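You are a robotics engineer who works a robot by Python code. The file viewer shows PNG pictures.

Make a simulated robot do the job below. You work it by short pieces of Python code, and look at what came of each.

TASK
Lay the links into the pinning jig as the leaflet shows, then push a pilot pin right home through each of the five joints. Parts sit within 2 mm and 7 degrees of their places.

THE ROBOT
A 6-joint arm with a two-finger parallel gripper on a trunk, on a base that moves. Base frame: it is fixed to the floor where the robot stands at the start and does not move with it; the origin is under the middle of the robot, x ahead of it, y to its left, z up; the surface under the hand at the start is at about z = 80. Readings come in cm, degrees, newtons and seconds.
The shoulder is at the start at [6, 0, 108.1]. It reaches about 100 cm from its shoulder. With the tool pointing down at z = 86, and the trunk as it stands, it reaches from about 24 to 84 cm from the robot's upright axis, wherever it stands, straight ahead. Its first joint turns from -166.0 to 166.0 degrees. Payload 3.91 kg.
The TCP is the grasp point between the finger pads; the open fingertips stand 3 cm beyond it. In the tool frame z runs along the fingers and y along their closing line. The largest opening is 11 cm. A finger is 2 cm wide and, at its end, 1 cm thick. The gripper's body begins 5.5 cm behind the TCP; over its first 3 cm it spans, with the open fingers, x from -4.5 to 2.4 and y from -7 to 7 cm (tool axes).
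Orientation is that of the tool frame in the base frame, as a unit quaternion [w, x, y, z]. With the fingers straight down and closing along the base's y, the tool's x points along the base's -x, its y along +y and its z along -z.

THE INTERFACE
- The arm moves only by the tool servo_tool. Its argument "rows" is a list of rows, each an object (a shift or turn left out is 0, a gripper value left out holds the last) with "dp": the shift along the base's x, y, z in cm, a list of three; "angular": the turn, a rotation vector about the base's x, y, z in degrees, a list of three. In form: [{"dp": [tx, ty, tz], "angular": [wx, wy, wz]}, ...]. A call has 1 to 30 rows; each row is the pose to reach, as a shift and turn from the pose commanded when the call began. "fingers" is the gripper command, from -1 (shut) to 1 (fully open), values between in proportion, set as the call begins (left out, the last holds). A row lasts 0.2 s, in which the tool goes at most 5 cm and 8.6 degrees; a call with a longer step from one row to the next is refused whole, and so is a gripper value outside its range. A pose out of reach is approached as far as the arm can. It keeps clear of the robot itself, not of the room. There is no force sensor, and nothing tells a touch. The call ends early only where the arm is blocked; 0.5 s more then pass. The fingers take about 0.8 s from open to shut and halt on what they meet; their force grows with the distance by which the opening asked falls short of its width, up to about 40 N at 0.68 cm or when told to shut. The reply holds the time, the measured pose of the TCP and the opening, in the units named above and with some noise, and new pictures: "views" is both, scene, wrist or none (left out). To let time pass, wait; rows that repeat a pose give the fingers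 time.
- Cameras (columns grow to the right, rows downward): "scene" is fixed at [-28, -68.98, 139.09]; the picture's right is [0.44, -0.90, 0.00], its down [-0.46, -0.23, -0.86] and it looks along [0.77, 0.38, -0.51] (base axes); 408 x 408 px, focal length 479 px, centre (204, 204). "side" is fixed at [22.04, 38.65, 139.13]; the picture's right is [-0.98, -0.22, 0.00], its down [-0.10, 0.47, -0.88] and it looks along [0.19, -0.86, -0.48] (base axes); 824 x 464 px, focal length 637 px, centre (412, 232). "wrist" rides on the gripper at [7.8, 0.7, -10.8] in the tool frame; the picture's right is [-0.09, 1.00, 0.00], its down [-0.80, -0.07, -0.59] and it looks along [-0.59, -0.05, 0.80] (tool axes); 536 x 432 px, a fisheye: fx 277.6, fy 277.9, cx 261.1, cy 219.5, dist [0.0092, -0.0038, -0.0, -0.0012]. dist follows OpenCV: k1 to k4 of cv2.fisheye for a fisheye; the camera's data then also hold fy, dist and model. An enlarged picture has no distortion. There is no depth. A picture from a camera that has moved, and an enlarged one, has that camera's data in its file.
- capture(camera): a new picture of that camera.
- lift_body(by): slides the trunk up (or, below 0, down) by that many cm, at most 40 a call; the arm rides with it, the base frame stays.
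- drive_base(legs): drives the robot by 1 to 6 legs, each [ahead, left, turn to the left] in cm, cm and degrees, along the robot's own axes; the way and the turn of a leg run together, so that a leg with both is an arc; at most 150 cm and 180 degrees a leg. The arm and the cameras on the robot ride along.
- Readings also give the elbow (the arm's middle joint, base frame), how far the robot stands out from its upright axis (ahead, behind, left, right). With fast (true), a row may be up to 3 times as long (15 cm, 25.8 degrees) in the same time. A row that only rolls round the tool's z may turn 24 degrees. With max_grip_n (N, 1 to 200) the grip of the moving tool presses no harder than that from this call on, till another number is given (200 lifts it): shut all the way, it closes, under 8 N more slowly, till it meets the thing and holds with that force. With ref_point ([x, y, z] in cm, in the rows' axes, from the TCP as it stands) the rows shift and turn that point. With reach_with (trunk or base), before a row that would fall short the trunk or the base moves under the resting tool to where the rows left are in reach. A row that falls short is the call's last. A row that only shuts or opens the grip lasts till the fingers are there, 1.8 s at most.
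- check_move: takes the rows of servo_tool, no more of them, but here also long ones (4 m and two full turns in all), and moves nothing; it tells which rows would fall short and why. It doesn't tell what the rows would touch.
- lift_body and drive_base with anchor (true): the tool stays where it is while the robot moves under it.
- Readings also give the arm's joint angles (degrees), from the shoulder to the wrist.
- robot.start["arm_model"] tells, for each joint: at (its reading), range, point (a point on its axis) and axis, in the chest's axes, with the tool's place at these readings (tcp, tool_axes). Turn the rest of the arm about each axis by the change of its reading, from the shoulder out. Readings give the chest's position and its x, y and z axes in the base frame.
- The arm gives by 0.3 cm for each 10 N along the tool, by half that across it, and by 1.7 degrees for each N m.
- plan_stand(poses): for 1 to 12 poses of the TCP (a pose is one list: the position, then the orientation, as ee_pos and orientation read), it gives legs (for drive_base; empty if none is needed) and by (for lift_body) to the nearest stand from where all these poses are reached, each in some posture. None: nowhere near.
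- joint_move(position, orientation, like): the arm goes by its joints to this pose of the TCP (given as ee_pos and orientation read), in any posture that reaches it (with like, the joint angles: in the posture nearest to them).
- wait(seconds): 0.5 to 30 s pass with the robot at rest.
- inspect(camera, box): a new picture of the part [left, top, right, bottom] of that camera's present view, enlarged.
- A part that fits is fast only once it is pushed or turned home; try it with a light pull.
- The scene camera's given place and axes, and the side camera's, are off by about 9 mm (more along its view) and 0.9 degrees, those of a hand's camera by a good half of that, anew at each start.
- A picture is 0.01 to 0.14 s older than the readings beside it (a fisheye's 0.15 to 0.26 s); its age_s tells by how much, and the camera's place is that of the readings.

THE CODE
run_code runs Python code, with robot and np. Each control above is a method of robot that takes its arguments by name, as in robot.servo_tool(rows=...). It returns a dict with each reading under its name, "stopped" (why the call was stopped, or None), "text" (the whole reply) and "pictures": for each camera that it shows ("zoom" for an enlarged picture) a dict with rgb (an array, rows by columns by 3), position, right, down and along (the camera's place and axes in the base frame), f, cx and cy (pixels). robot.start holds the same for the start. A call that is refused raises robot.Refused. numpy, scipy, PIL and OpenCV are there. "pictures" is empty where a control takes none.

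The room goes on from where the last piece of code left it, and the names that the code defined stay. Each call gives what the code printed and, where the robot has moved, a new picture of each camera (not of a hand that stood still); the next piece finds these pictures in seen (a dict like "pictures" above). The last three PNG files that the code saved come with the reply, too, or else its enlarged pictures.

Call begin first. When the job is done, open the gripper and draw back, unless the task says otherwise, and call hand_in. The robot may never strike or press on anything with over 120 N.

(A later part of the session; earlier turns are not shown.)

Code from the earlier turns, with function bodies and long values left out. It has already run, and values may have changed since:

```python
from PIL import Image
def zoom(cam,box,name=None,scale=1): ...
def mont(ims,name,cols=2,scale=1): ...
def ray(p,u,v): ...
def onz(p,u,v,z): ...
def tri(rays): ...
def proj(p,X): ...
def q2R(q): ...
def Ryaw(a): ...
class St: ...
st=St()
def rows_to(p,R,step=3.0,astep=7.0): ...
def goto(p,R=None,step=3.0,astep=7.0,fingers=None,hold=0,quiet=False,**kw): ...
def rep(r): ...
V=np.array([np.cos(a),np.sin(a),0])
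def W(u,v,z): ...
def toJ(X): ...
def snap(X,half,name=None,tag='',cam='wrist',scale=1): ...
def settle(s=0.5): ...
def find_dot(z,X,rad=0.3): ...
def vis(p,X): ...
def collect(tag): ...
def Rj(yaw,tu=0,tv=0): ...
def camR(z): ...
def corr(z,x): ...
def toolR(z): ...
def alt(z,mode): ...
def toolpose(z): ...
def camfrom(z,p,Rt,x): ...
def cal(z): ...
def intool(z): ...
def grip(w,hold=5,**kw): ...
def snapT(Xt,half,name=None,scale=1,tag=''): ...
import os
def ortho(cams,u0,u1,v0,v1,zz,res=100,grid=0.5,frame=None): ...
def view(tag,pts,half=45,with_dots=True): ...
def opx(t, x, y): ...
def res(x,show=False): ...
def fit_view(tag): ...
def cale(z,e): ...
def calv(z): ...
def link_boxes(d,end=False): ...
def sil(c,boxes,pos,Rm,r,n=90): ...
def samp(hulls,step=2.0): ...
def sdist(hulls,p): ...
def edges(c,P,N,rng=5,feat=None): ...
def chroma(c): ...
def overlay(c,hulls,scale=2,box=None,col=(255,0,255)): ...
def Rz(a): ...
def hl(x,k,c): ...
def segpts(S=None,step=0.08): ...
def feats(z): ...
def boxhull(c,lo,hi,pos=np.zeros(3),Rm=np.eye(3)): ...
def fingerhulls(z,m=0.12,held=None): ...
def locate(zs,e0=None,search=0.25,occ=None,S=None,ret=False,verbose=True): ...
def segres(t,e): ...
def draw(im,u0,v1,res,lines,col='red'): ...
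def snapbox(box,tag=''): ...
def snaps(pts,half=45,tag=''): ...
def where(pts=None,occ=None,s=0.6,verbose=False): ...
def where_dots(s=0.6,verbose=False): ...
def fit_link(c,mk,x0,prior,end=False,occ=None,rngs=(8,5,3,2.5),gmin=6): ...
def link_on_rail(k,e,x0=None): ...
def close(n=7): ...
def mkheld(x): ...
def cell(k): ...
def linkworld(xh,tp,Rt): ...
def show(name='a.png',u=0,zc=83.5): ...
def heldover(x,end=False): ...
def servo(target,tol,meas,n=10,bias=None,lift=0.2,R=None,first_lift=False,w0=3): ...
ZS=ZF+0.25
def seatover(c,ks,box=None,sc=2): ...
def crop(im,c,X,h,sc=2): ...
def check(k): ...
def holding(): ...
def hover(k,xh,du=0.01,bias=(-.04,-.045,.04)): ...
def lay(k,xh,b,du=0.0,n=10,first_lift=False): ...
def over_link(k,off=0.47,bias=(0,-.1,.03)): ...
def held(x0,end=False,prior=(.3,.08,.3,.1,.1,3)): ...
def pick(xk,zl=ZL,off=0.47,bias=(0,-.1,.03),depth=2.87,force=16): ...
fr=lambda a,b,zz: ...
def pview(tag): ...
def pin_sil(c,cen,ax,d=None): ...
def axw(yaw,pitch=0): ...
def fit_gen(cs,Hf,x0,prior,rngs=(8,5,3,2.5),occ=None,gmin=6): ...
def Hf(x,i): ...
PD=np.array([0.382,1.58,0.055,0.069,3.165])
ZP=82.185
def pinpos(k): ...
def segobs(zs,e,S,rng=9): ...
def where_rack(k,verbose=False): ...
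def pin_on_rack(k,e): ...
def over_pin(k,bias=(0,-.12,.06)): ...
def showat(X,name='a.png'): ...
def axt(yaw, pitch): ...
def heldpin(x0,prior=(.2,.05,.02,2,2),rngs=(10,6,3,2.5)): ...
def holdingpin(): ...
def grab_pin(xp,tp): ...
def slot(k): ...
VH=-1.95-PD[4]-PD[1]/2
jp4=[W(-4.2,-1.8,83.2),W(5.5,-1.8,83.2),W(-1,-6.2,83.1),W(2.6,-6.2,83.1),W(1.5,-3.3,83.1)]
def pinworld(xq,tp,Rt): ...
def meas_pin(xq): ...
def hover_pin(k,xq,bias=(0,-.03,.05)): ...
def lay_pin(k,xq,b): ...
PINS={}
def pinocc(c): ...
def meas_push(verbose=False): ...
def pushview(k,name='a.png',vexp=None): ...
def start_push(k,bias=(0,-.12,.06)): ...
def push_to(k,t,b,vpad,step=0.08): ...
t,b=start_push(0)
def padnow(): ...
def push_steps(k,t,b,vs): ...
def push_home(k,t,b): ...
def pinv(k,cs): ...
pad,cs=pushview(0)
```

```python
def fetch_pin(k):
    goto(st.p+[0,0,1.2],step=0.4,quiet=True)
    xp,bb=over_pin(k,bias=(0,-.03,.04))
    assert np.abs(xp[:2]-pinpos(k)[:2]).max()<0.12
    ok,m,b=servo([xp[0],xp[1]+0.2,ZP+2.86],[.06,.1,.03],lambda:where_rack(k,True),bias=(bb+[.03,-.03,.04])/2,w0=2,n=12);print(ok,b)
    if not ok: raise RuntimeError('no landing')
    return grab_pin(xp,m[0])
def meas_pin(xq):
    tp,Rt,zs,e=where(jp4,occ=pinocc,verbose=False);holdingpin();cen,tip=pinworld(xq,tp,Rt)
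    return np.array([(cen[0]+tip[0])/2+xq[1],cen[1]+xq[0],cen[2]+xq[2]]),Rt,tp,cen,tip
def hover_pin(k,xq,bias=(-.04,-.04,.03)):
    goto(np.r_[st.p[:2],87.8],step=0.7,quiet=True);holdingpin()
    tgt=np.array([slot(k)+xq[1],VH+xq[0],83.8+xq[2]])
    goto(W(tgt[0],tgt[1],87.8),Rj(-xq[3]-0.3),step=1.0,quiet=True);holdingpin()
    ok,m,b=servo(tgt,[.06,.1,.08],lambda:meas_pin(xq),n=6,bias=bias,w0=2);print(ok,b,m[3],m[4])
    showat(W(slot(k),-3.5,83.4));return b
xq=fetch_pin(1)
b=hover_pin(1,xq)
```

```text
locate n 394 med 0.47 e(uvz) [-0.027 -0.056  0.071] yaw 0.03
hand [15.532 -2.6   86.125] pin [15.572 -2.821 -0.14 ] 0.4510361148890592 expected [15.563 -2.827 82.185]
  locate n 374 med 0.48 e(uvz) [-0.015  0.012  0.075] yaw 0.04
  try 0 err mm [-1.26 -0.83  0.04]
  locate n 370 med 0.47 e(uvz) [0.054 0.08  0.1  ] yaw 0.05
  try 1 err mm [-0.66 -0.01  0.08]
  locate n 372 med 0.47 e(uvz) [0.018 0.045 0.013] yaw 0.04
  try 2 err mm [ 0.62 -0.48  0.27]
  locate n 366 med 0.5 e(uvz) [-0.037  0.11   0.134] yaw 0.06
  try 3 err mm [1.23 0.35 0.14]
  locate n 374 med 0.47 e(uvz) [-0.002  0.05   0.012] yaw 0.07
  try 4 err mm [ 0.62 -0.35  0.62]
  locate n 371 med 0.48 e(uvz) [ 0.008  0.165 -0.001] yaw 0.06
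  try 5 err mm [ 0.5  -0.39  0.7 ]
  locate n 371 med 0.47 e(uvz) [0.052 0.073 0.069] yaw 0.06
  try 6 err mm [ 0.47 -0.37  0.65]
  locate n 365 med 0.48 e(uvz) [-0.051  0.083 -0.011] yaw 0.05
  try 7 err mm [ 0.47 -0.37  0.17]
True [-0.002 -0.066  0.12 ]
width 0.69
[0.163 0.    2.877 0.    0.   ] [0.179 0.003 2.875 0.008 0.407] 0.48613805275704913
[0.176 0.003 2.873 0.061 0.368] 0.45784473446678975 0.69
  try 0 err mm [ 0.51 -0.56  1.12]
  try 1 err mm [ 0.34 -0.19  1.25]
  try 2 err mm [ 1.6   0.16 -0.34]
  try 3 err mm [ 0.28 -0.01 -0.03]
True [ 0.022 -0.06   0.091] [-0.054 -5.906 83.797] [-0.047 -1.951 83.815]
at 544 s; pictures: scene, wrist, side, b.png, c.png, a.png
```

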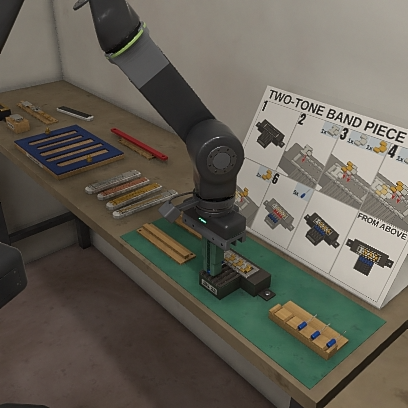

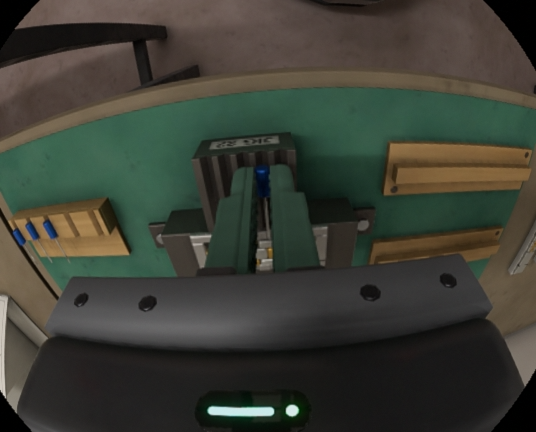

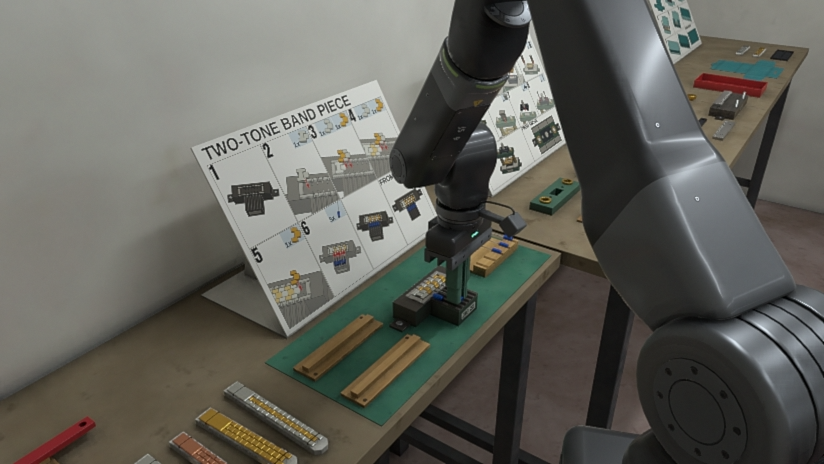

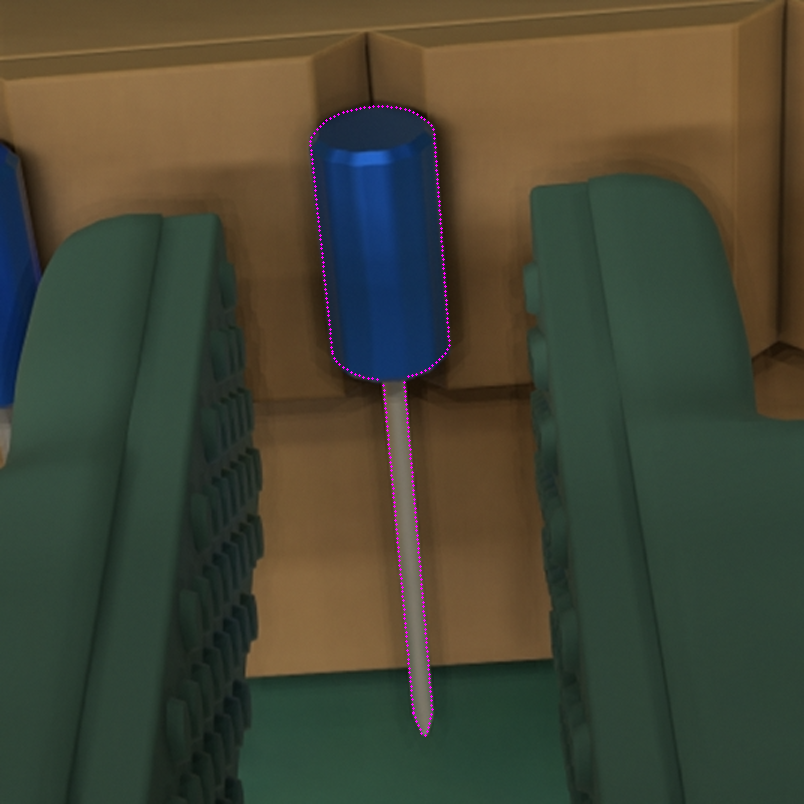

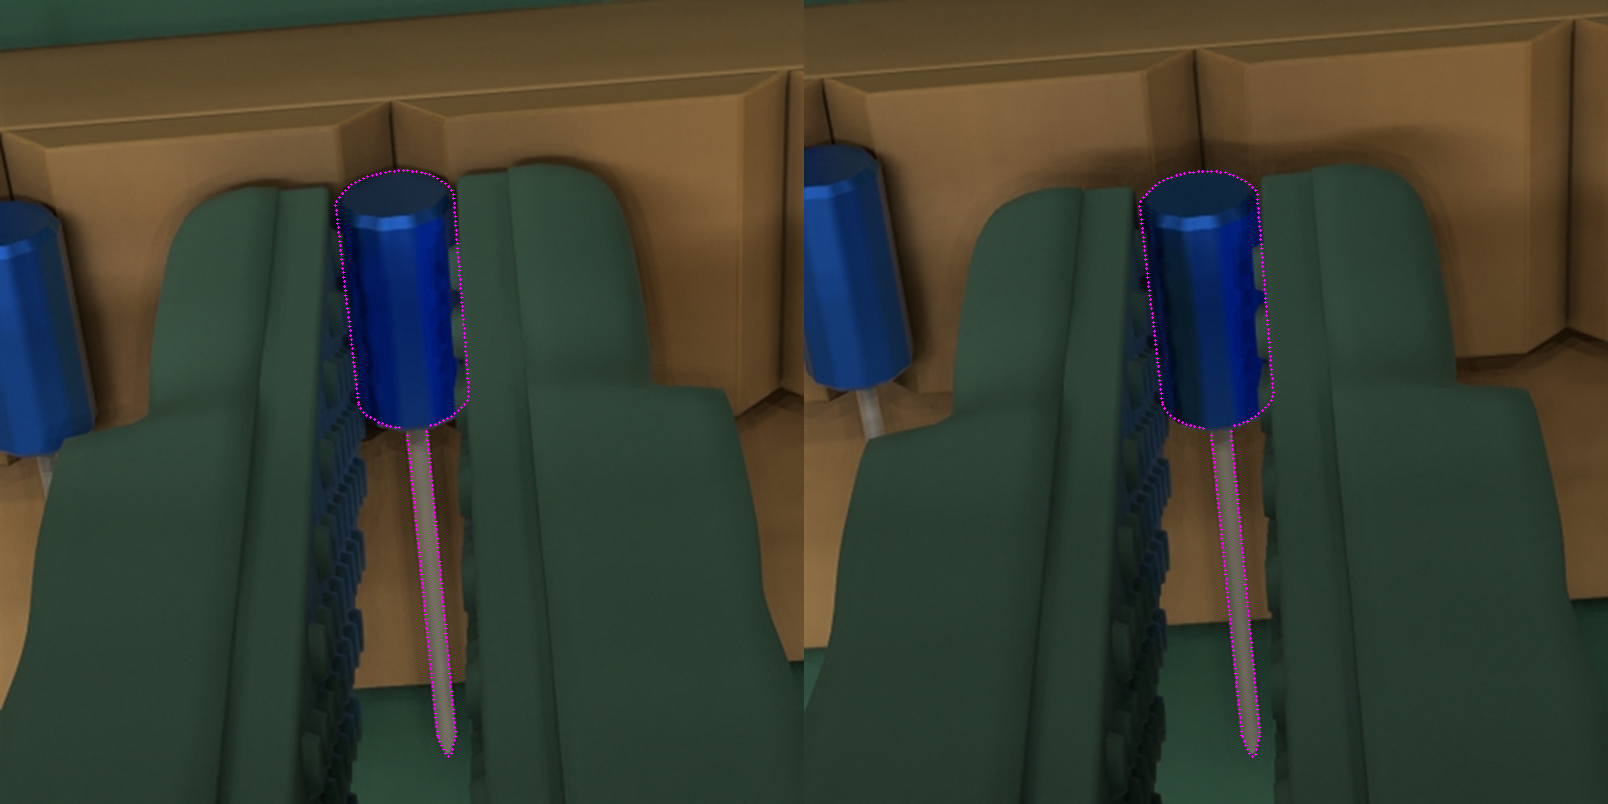

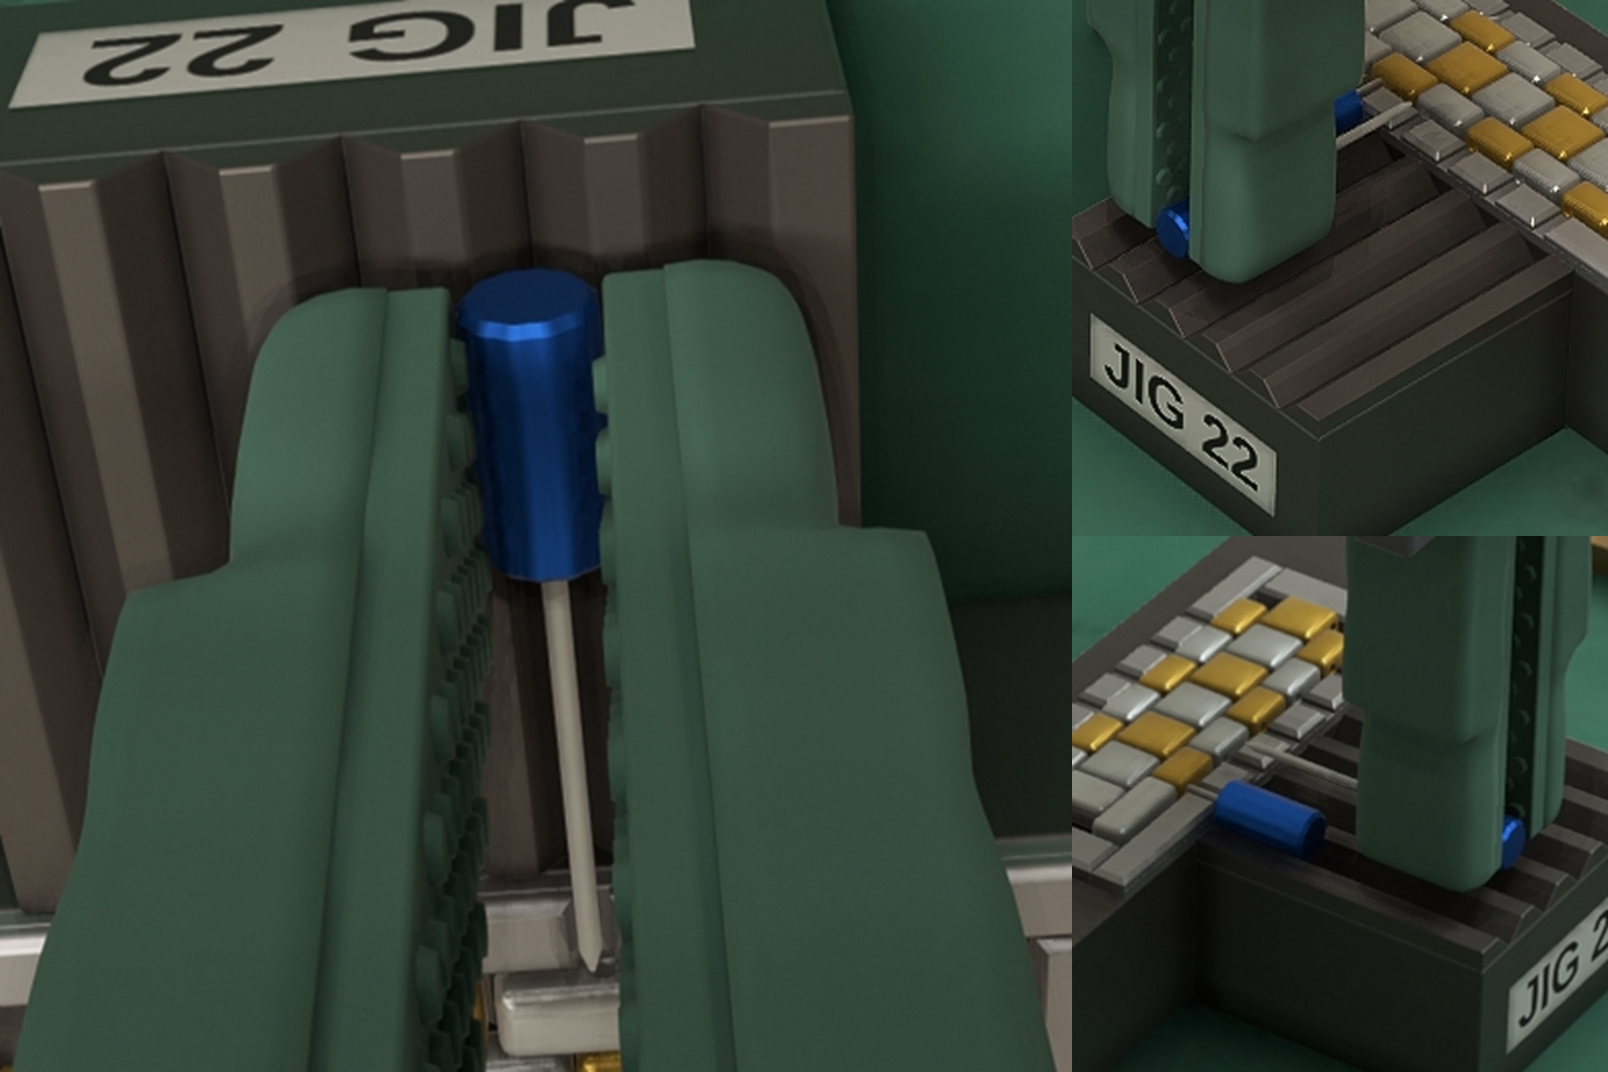

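```python
b=lay_pin(1,xq,[0.035,-.06,.07])
Image.open('a.png').save('b.png')
t,b=start_push(1,bias=(0.02,-.09,.04))
push_to(1,t,b,-5.75)
pad,cs=pushview(1)
```

```text
try 0 err mm [ 0.06 -0.13 -0.28]
True [ 0.037 -0.064  0.061] [-0.077 -5.918 83.392] [-0.07  -1.963 83.414]
1.49
  locate n 1119 med 0.47 e(uvz) [-0.046 -0.036 -0.054] yaw 0.1
  try 0 err mm [-0.3   0.19 -0.21]
True [ 0.01  -0.094  0.009]
pad [ 0.42  -5.772 83.354] hand-cmd [ 0.045 -0.101  0.073]
at 562 s; pictures: scene, wrist, side, b.png, a.png
```

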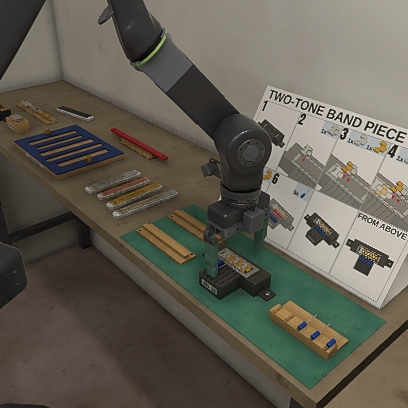

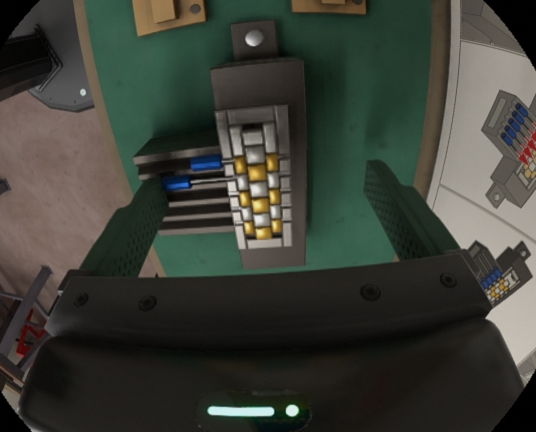

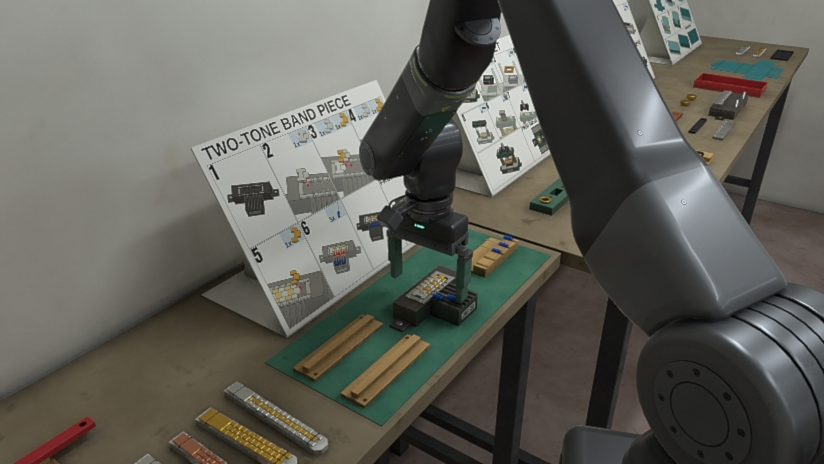

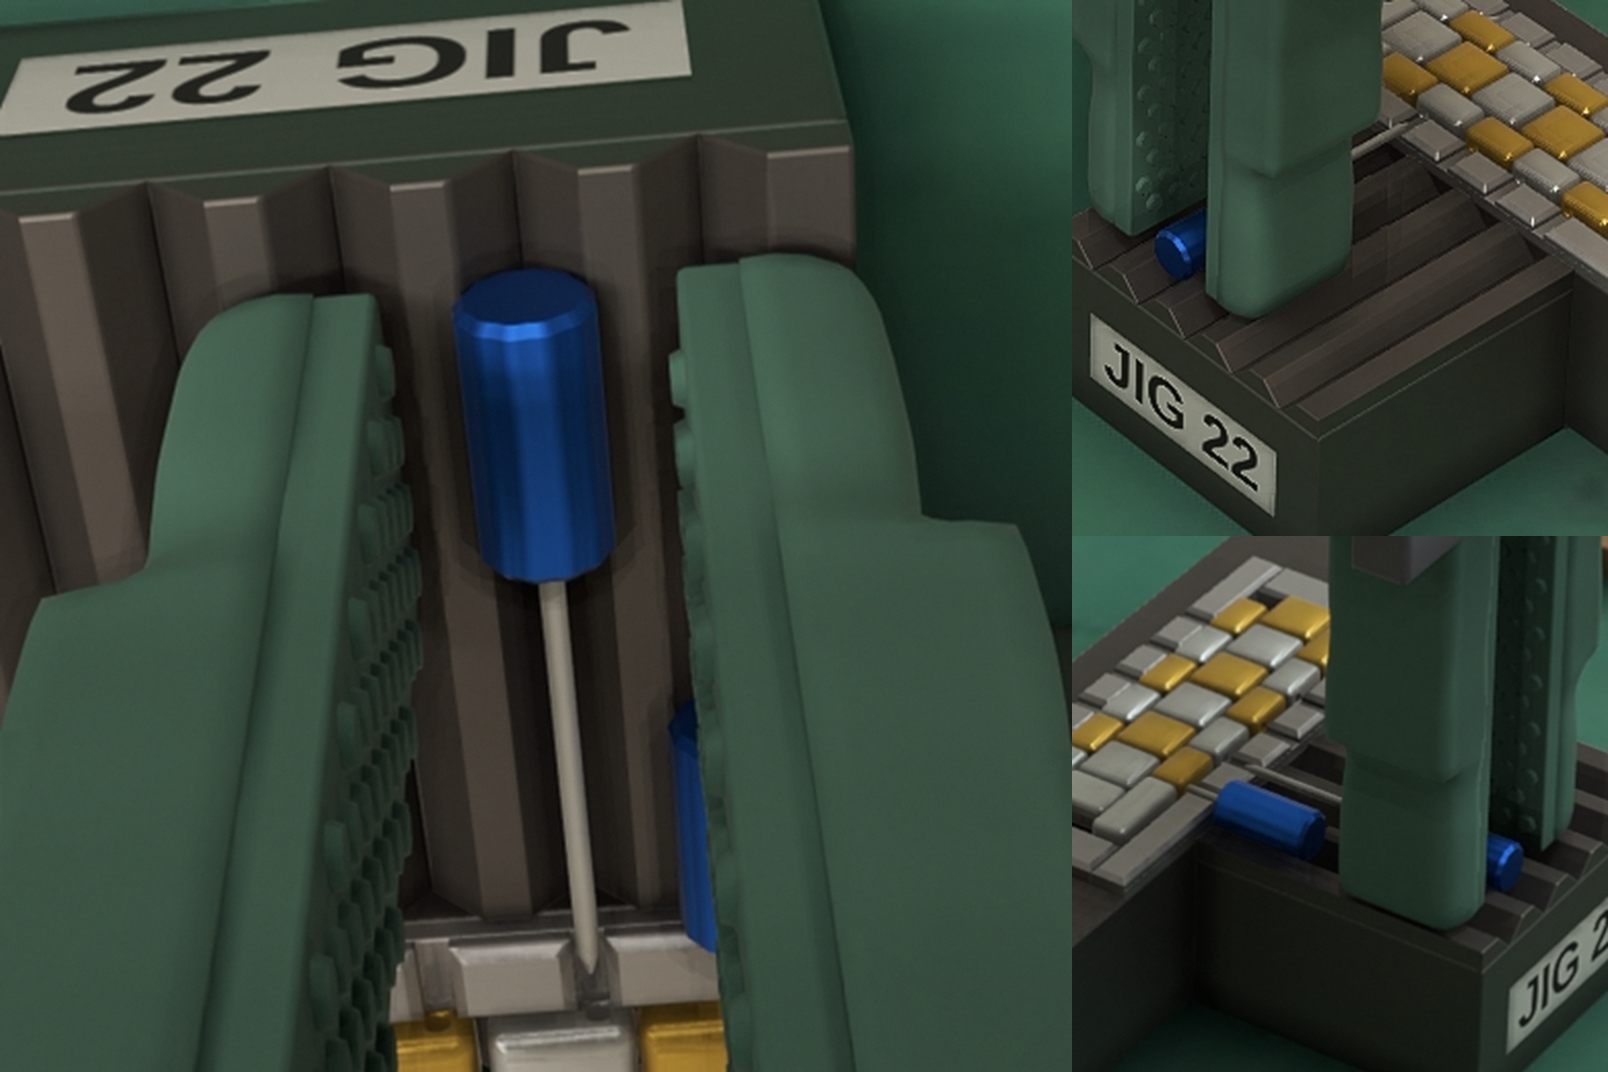

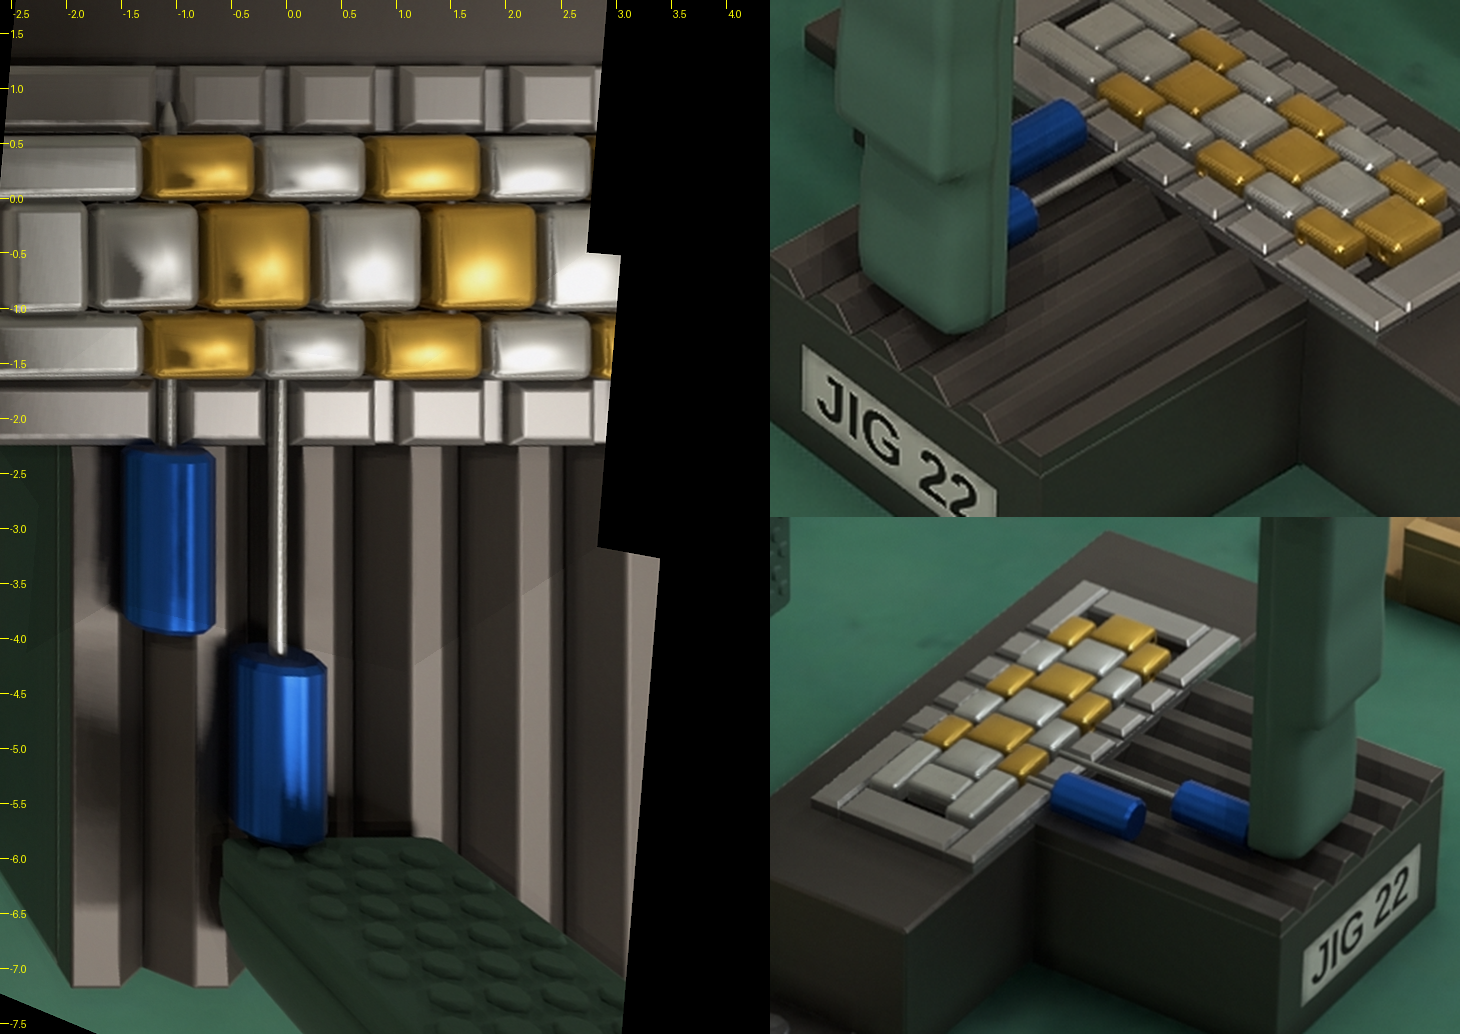

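```python
def push_home(k,t,b):
    push_to(k,t,b,-3.62,step=0.05);pad=padnow();print('home: pad',pad)
    goto(st.p-0.7*V,step=0.15,quiet=True);PINS[k]=-3.05
    pad,cs=pushview(k);print('handle front',pinv(k,cs[1:2]));return pad,cs
b=np.array([0.02,-.095,.05])
ok=push_steps(1,t,b,[-5.4,-4.9,-4.5,-4.1])
if ok: pad,cs=push_home(1,t,b)
else: pushview(1)
```

```text
aim -5.4 pad [ 0.354 -5.399 83.286] lag mm -0.01
aim -4.9 pad [ 0.392 -4.922 83.234] lag mm 0.22
aim -4.5 pad [ 0.361 -4.564 83.295] lag mm 0.64
aim -4.1 pad [ 0.327 -4.186 83.255] lag mm 0.86
home: pad [ 0.325 -3.866 83.26 ]
pad [ 0.34  -4.346 83.259] hand-cmd [-0.023 -0.103  0.014]
handle front -2.2980035329922144
at 575 s; pictures: scene, wrist, side, a.png
```

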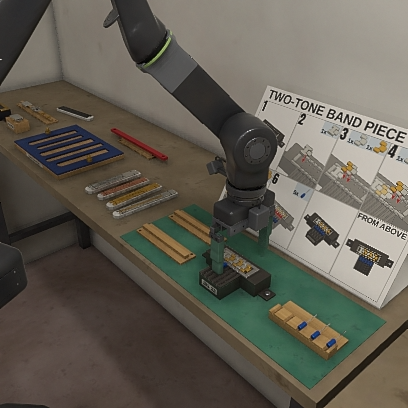

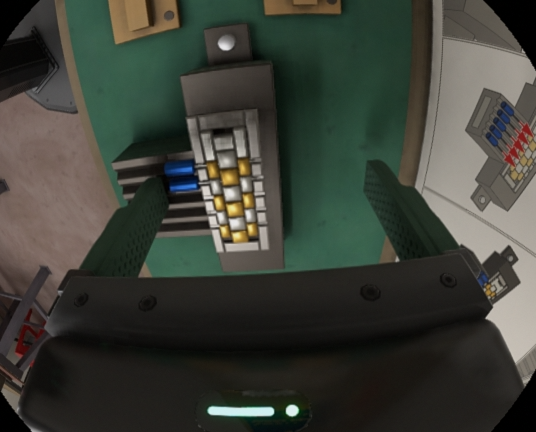

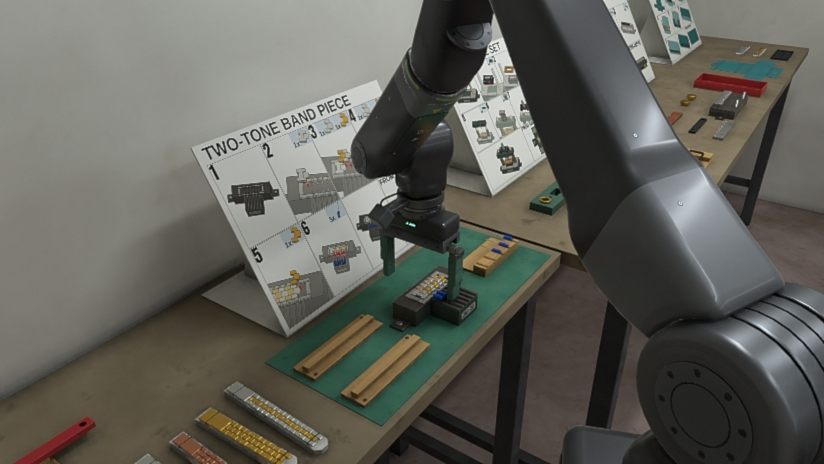

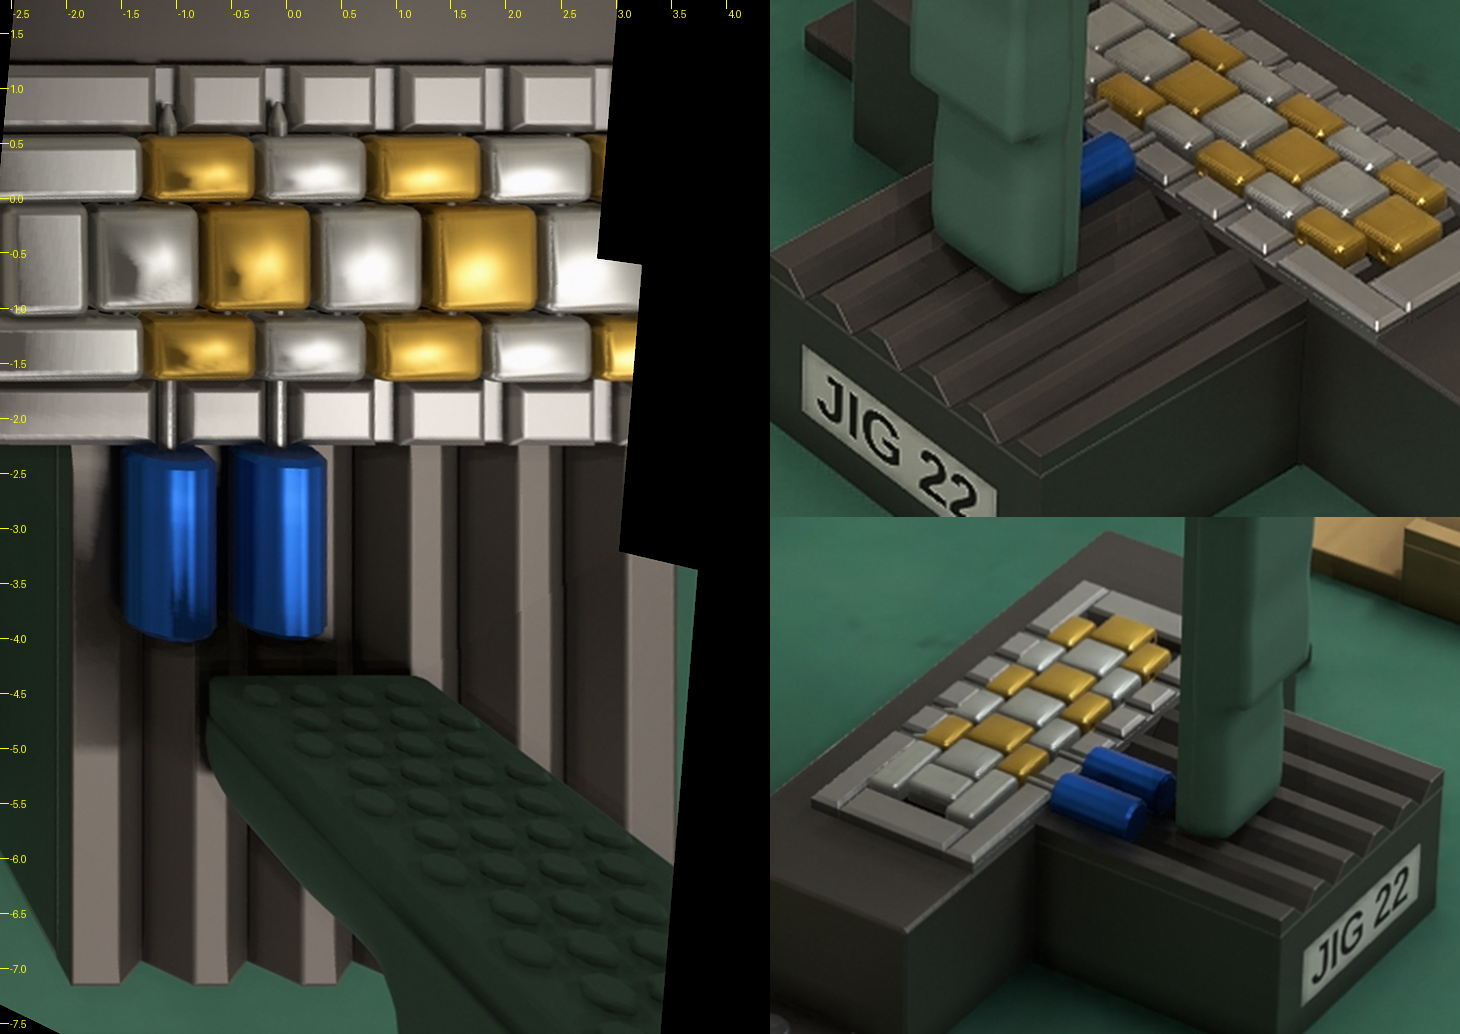

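```python
def fetch_pin(k):
    goto(st.p+[0,0,1.2],step=0.4,quiet=True)
    xp,bb=over_pin(k,bias=(0,-.05,.06))
    assert np.abs(xp[:2]-pinpos(k)[:2]).max()<0.12
    ok,m,b=servo([xp[0],xp[1]+0.2,ZP+2.87],[.07,.1,.04],lambda:where_rack(k,False),bias=(bb+[.01,-.06,.08])/2,w0=2,n=10);print(ok,b)
    if not ok: raise RuntimeError('no landing')
    return grab_pin(xp,m[0])
xq=fetch_pin(2)
b=hover_pin(2,xq,bias=(.02,-.06,.07))
os.remove('b.png')
```

```text
locate n 325 med 0.25 e(uvz) [0.048 0.083 0.01 ] yaw 0.08
hand [18.235 -2.576 86.128] pin [18.17  -2.823 -0.03 ] 0.457367779717388 expected [18.159 -2.827 82.185]
  try 0 err mm [-0.05 -0.23 -0.12]
True [ 0.041 -0.037  0.1  ]
width 0.65
[0.177 0.    2.858 0.    0.   ] [0.176 0.001 2.856 0.033 0.879] 0.4696133927153233
[0.174 0.001 2.855 0.091 0.657] 0.4572210179958653 0.65
  try 0 err mm [-0.2  -0.41  0.04]
True [ 0.013 -0.074  0.071] [ 0.905 -5.946 83.804] [ 0.897 -1.992 83.846]
at 606 s; pictures: scene, wrist, side, c.png, a.png
```

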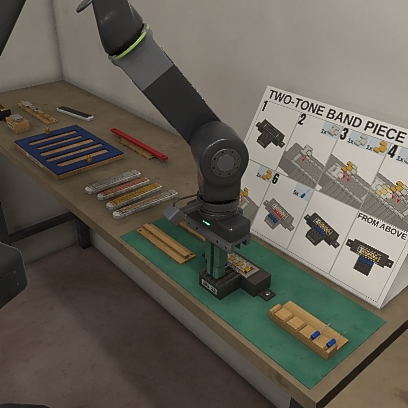

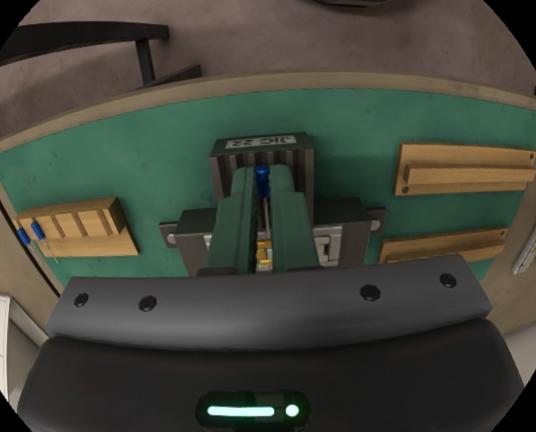

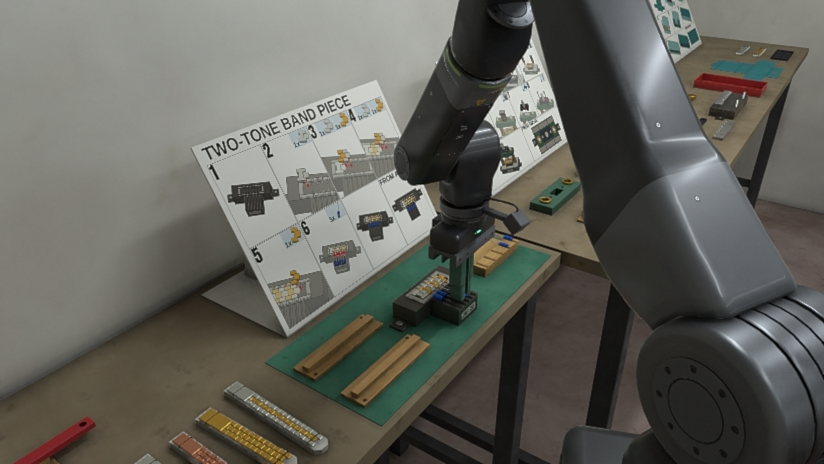

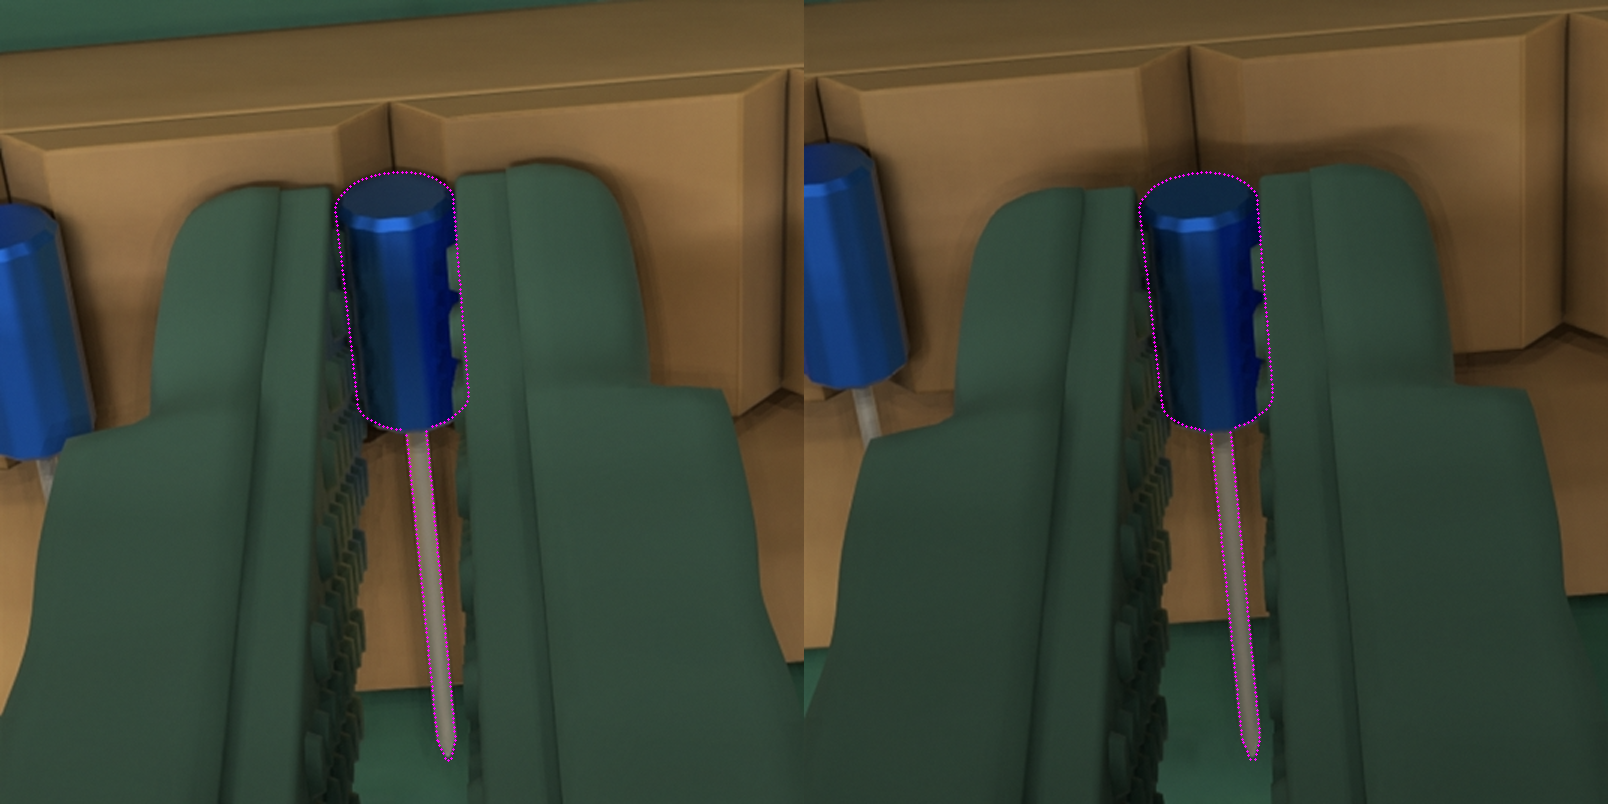

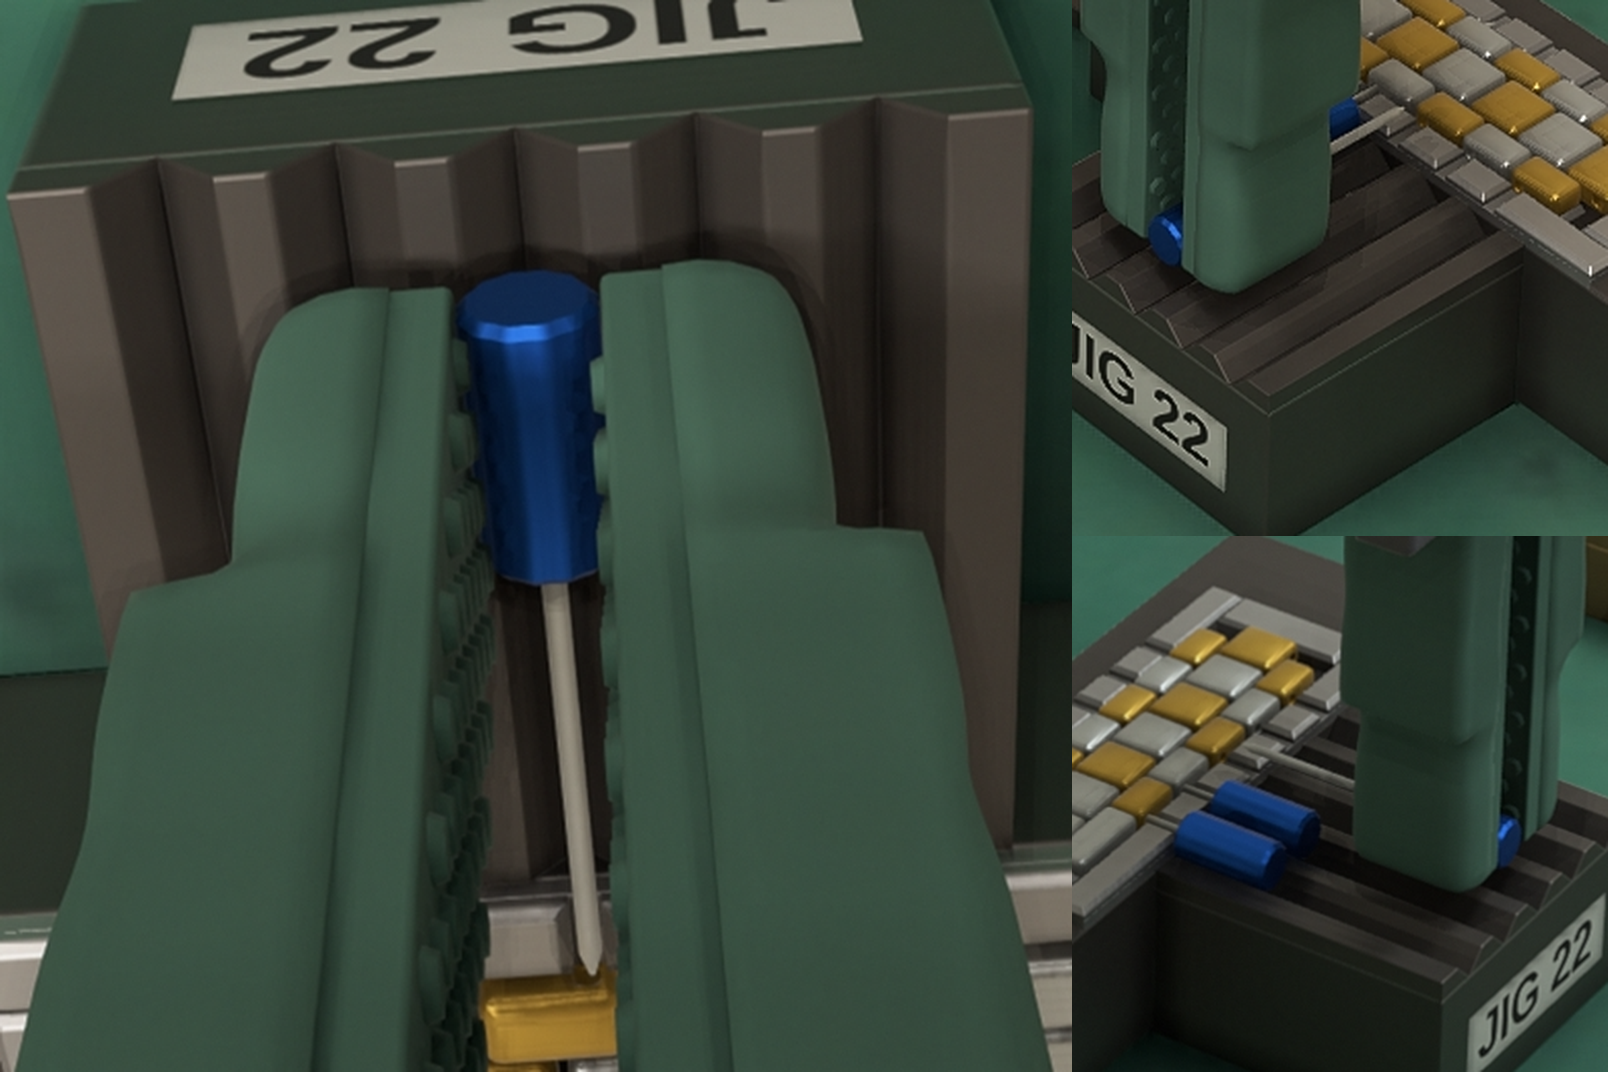

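```python
b=lay_pin(2,xq,b)
Image.open('a.png').resize((1072,715)).save('b.png')
t,b=start_push(2,bias=(0.01,-.10,.04))
b=(b+[0.01,-.1,.04])/2
push_to(2,t,b,-5.75)
pad,cs=pushview(2)
```

```text
try 0 err mm [0.44 0.1  0.31]
  try 1 err mm [-0.11 -0.74  0.51]
  try 2 err mm [-0.27 -0.5   0.06]
True [ 0.02  -0.099  0.096] [ 0.896 -5.955 83.426] [ 0.892 -2.    83.468]
1.43
  locate n 1014 med 0.48 e(uvz) [-0.002 -0.013  0.072] yaw 0.01
  try 0 err mm [ 0.77 -0.36 -0.27]
True [-0.    -0.18   0.034]
pad [ 1.43  -5.752 83.295] hand-cmd [ 0.026 -0.142  0.062]
at 626 s; pictures: scene, wrist, side, b.png, a.png
```

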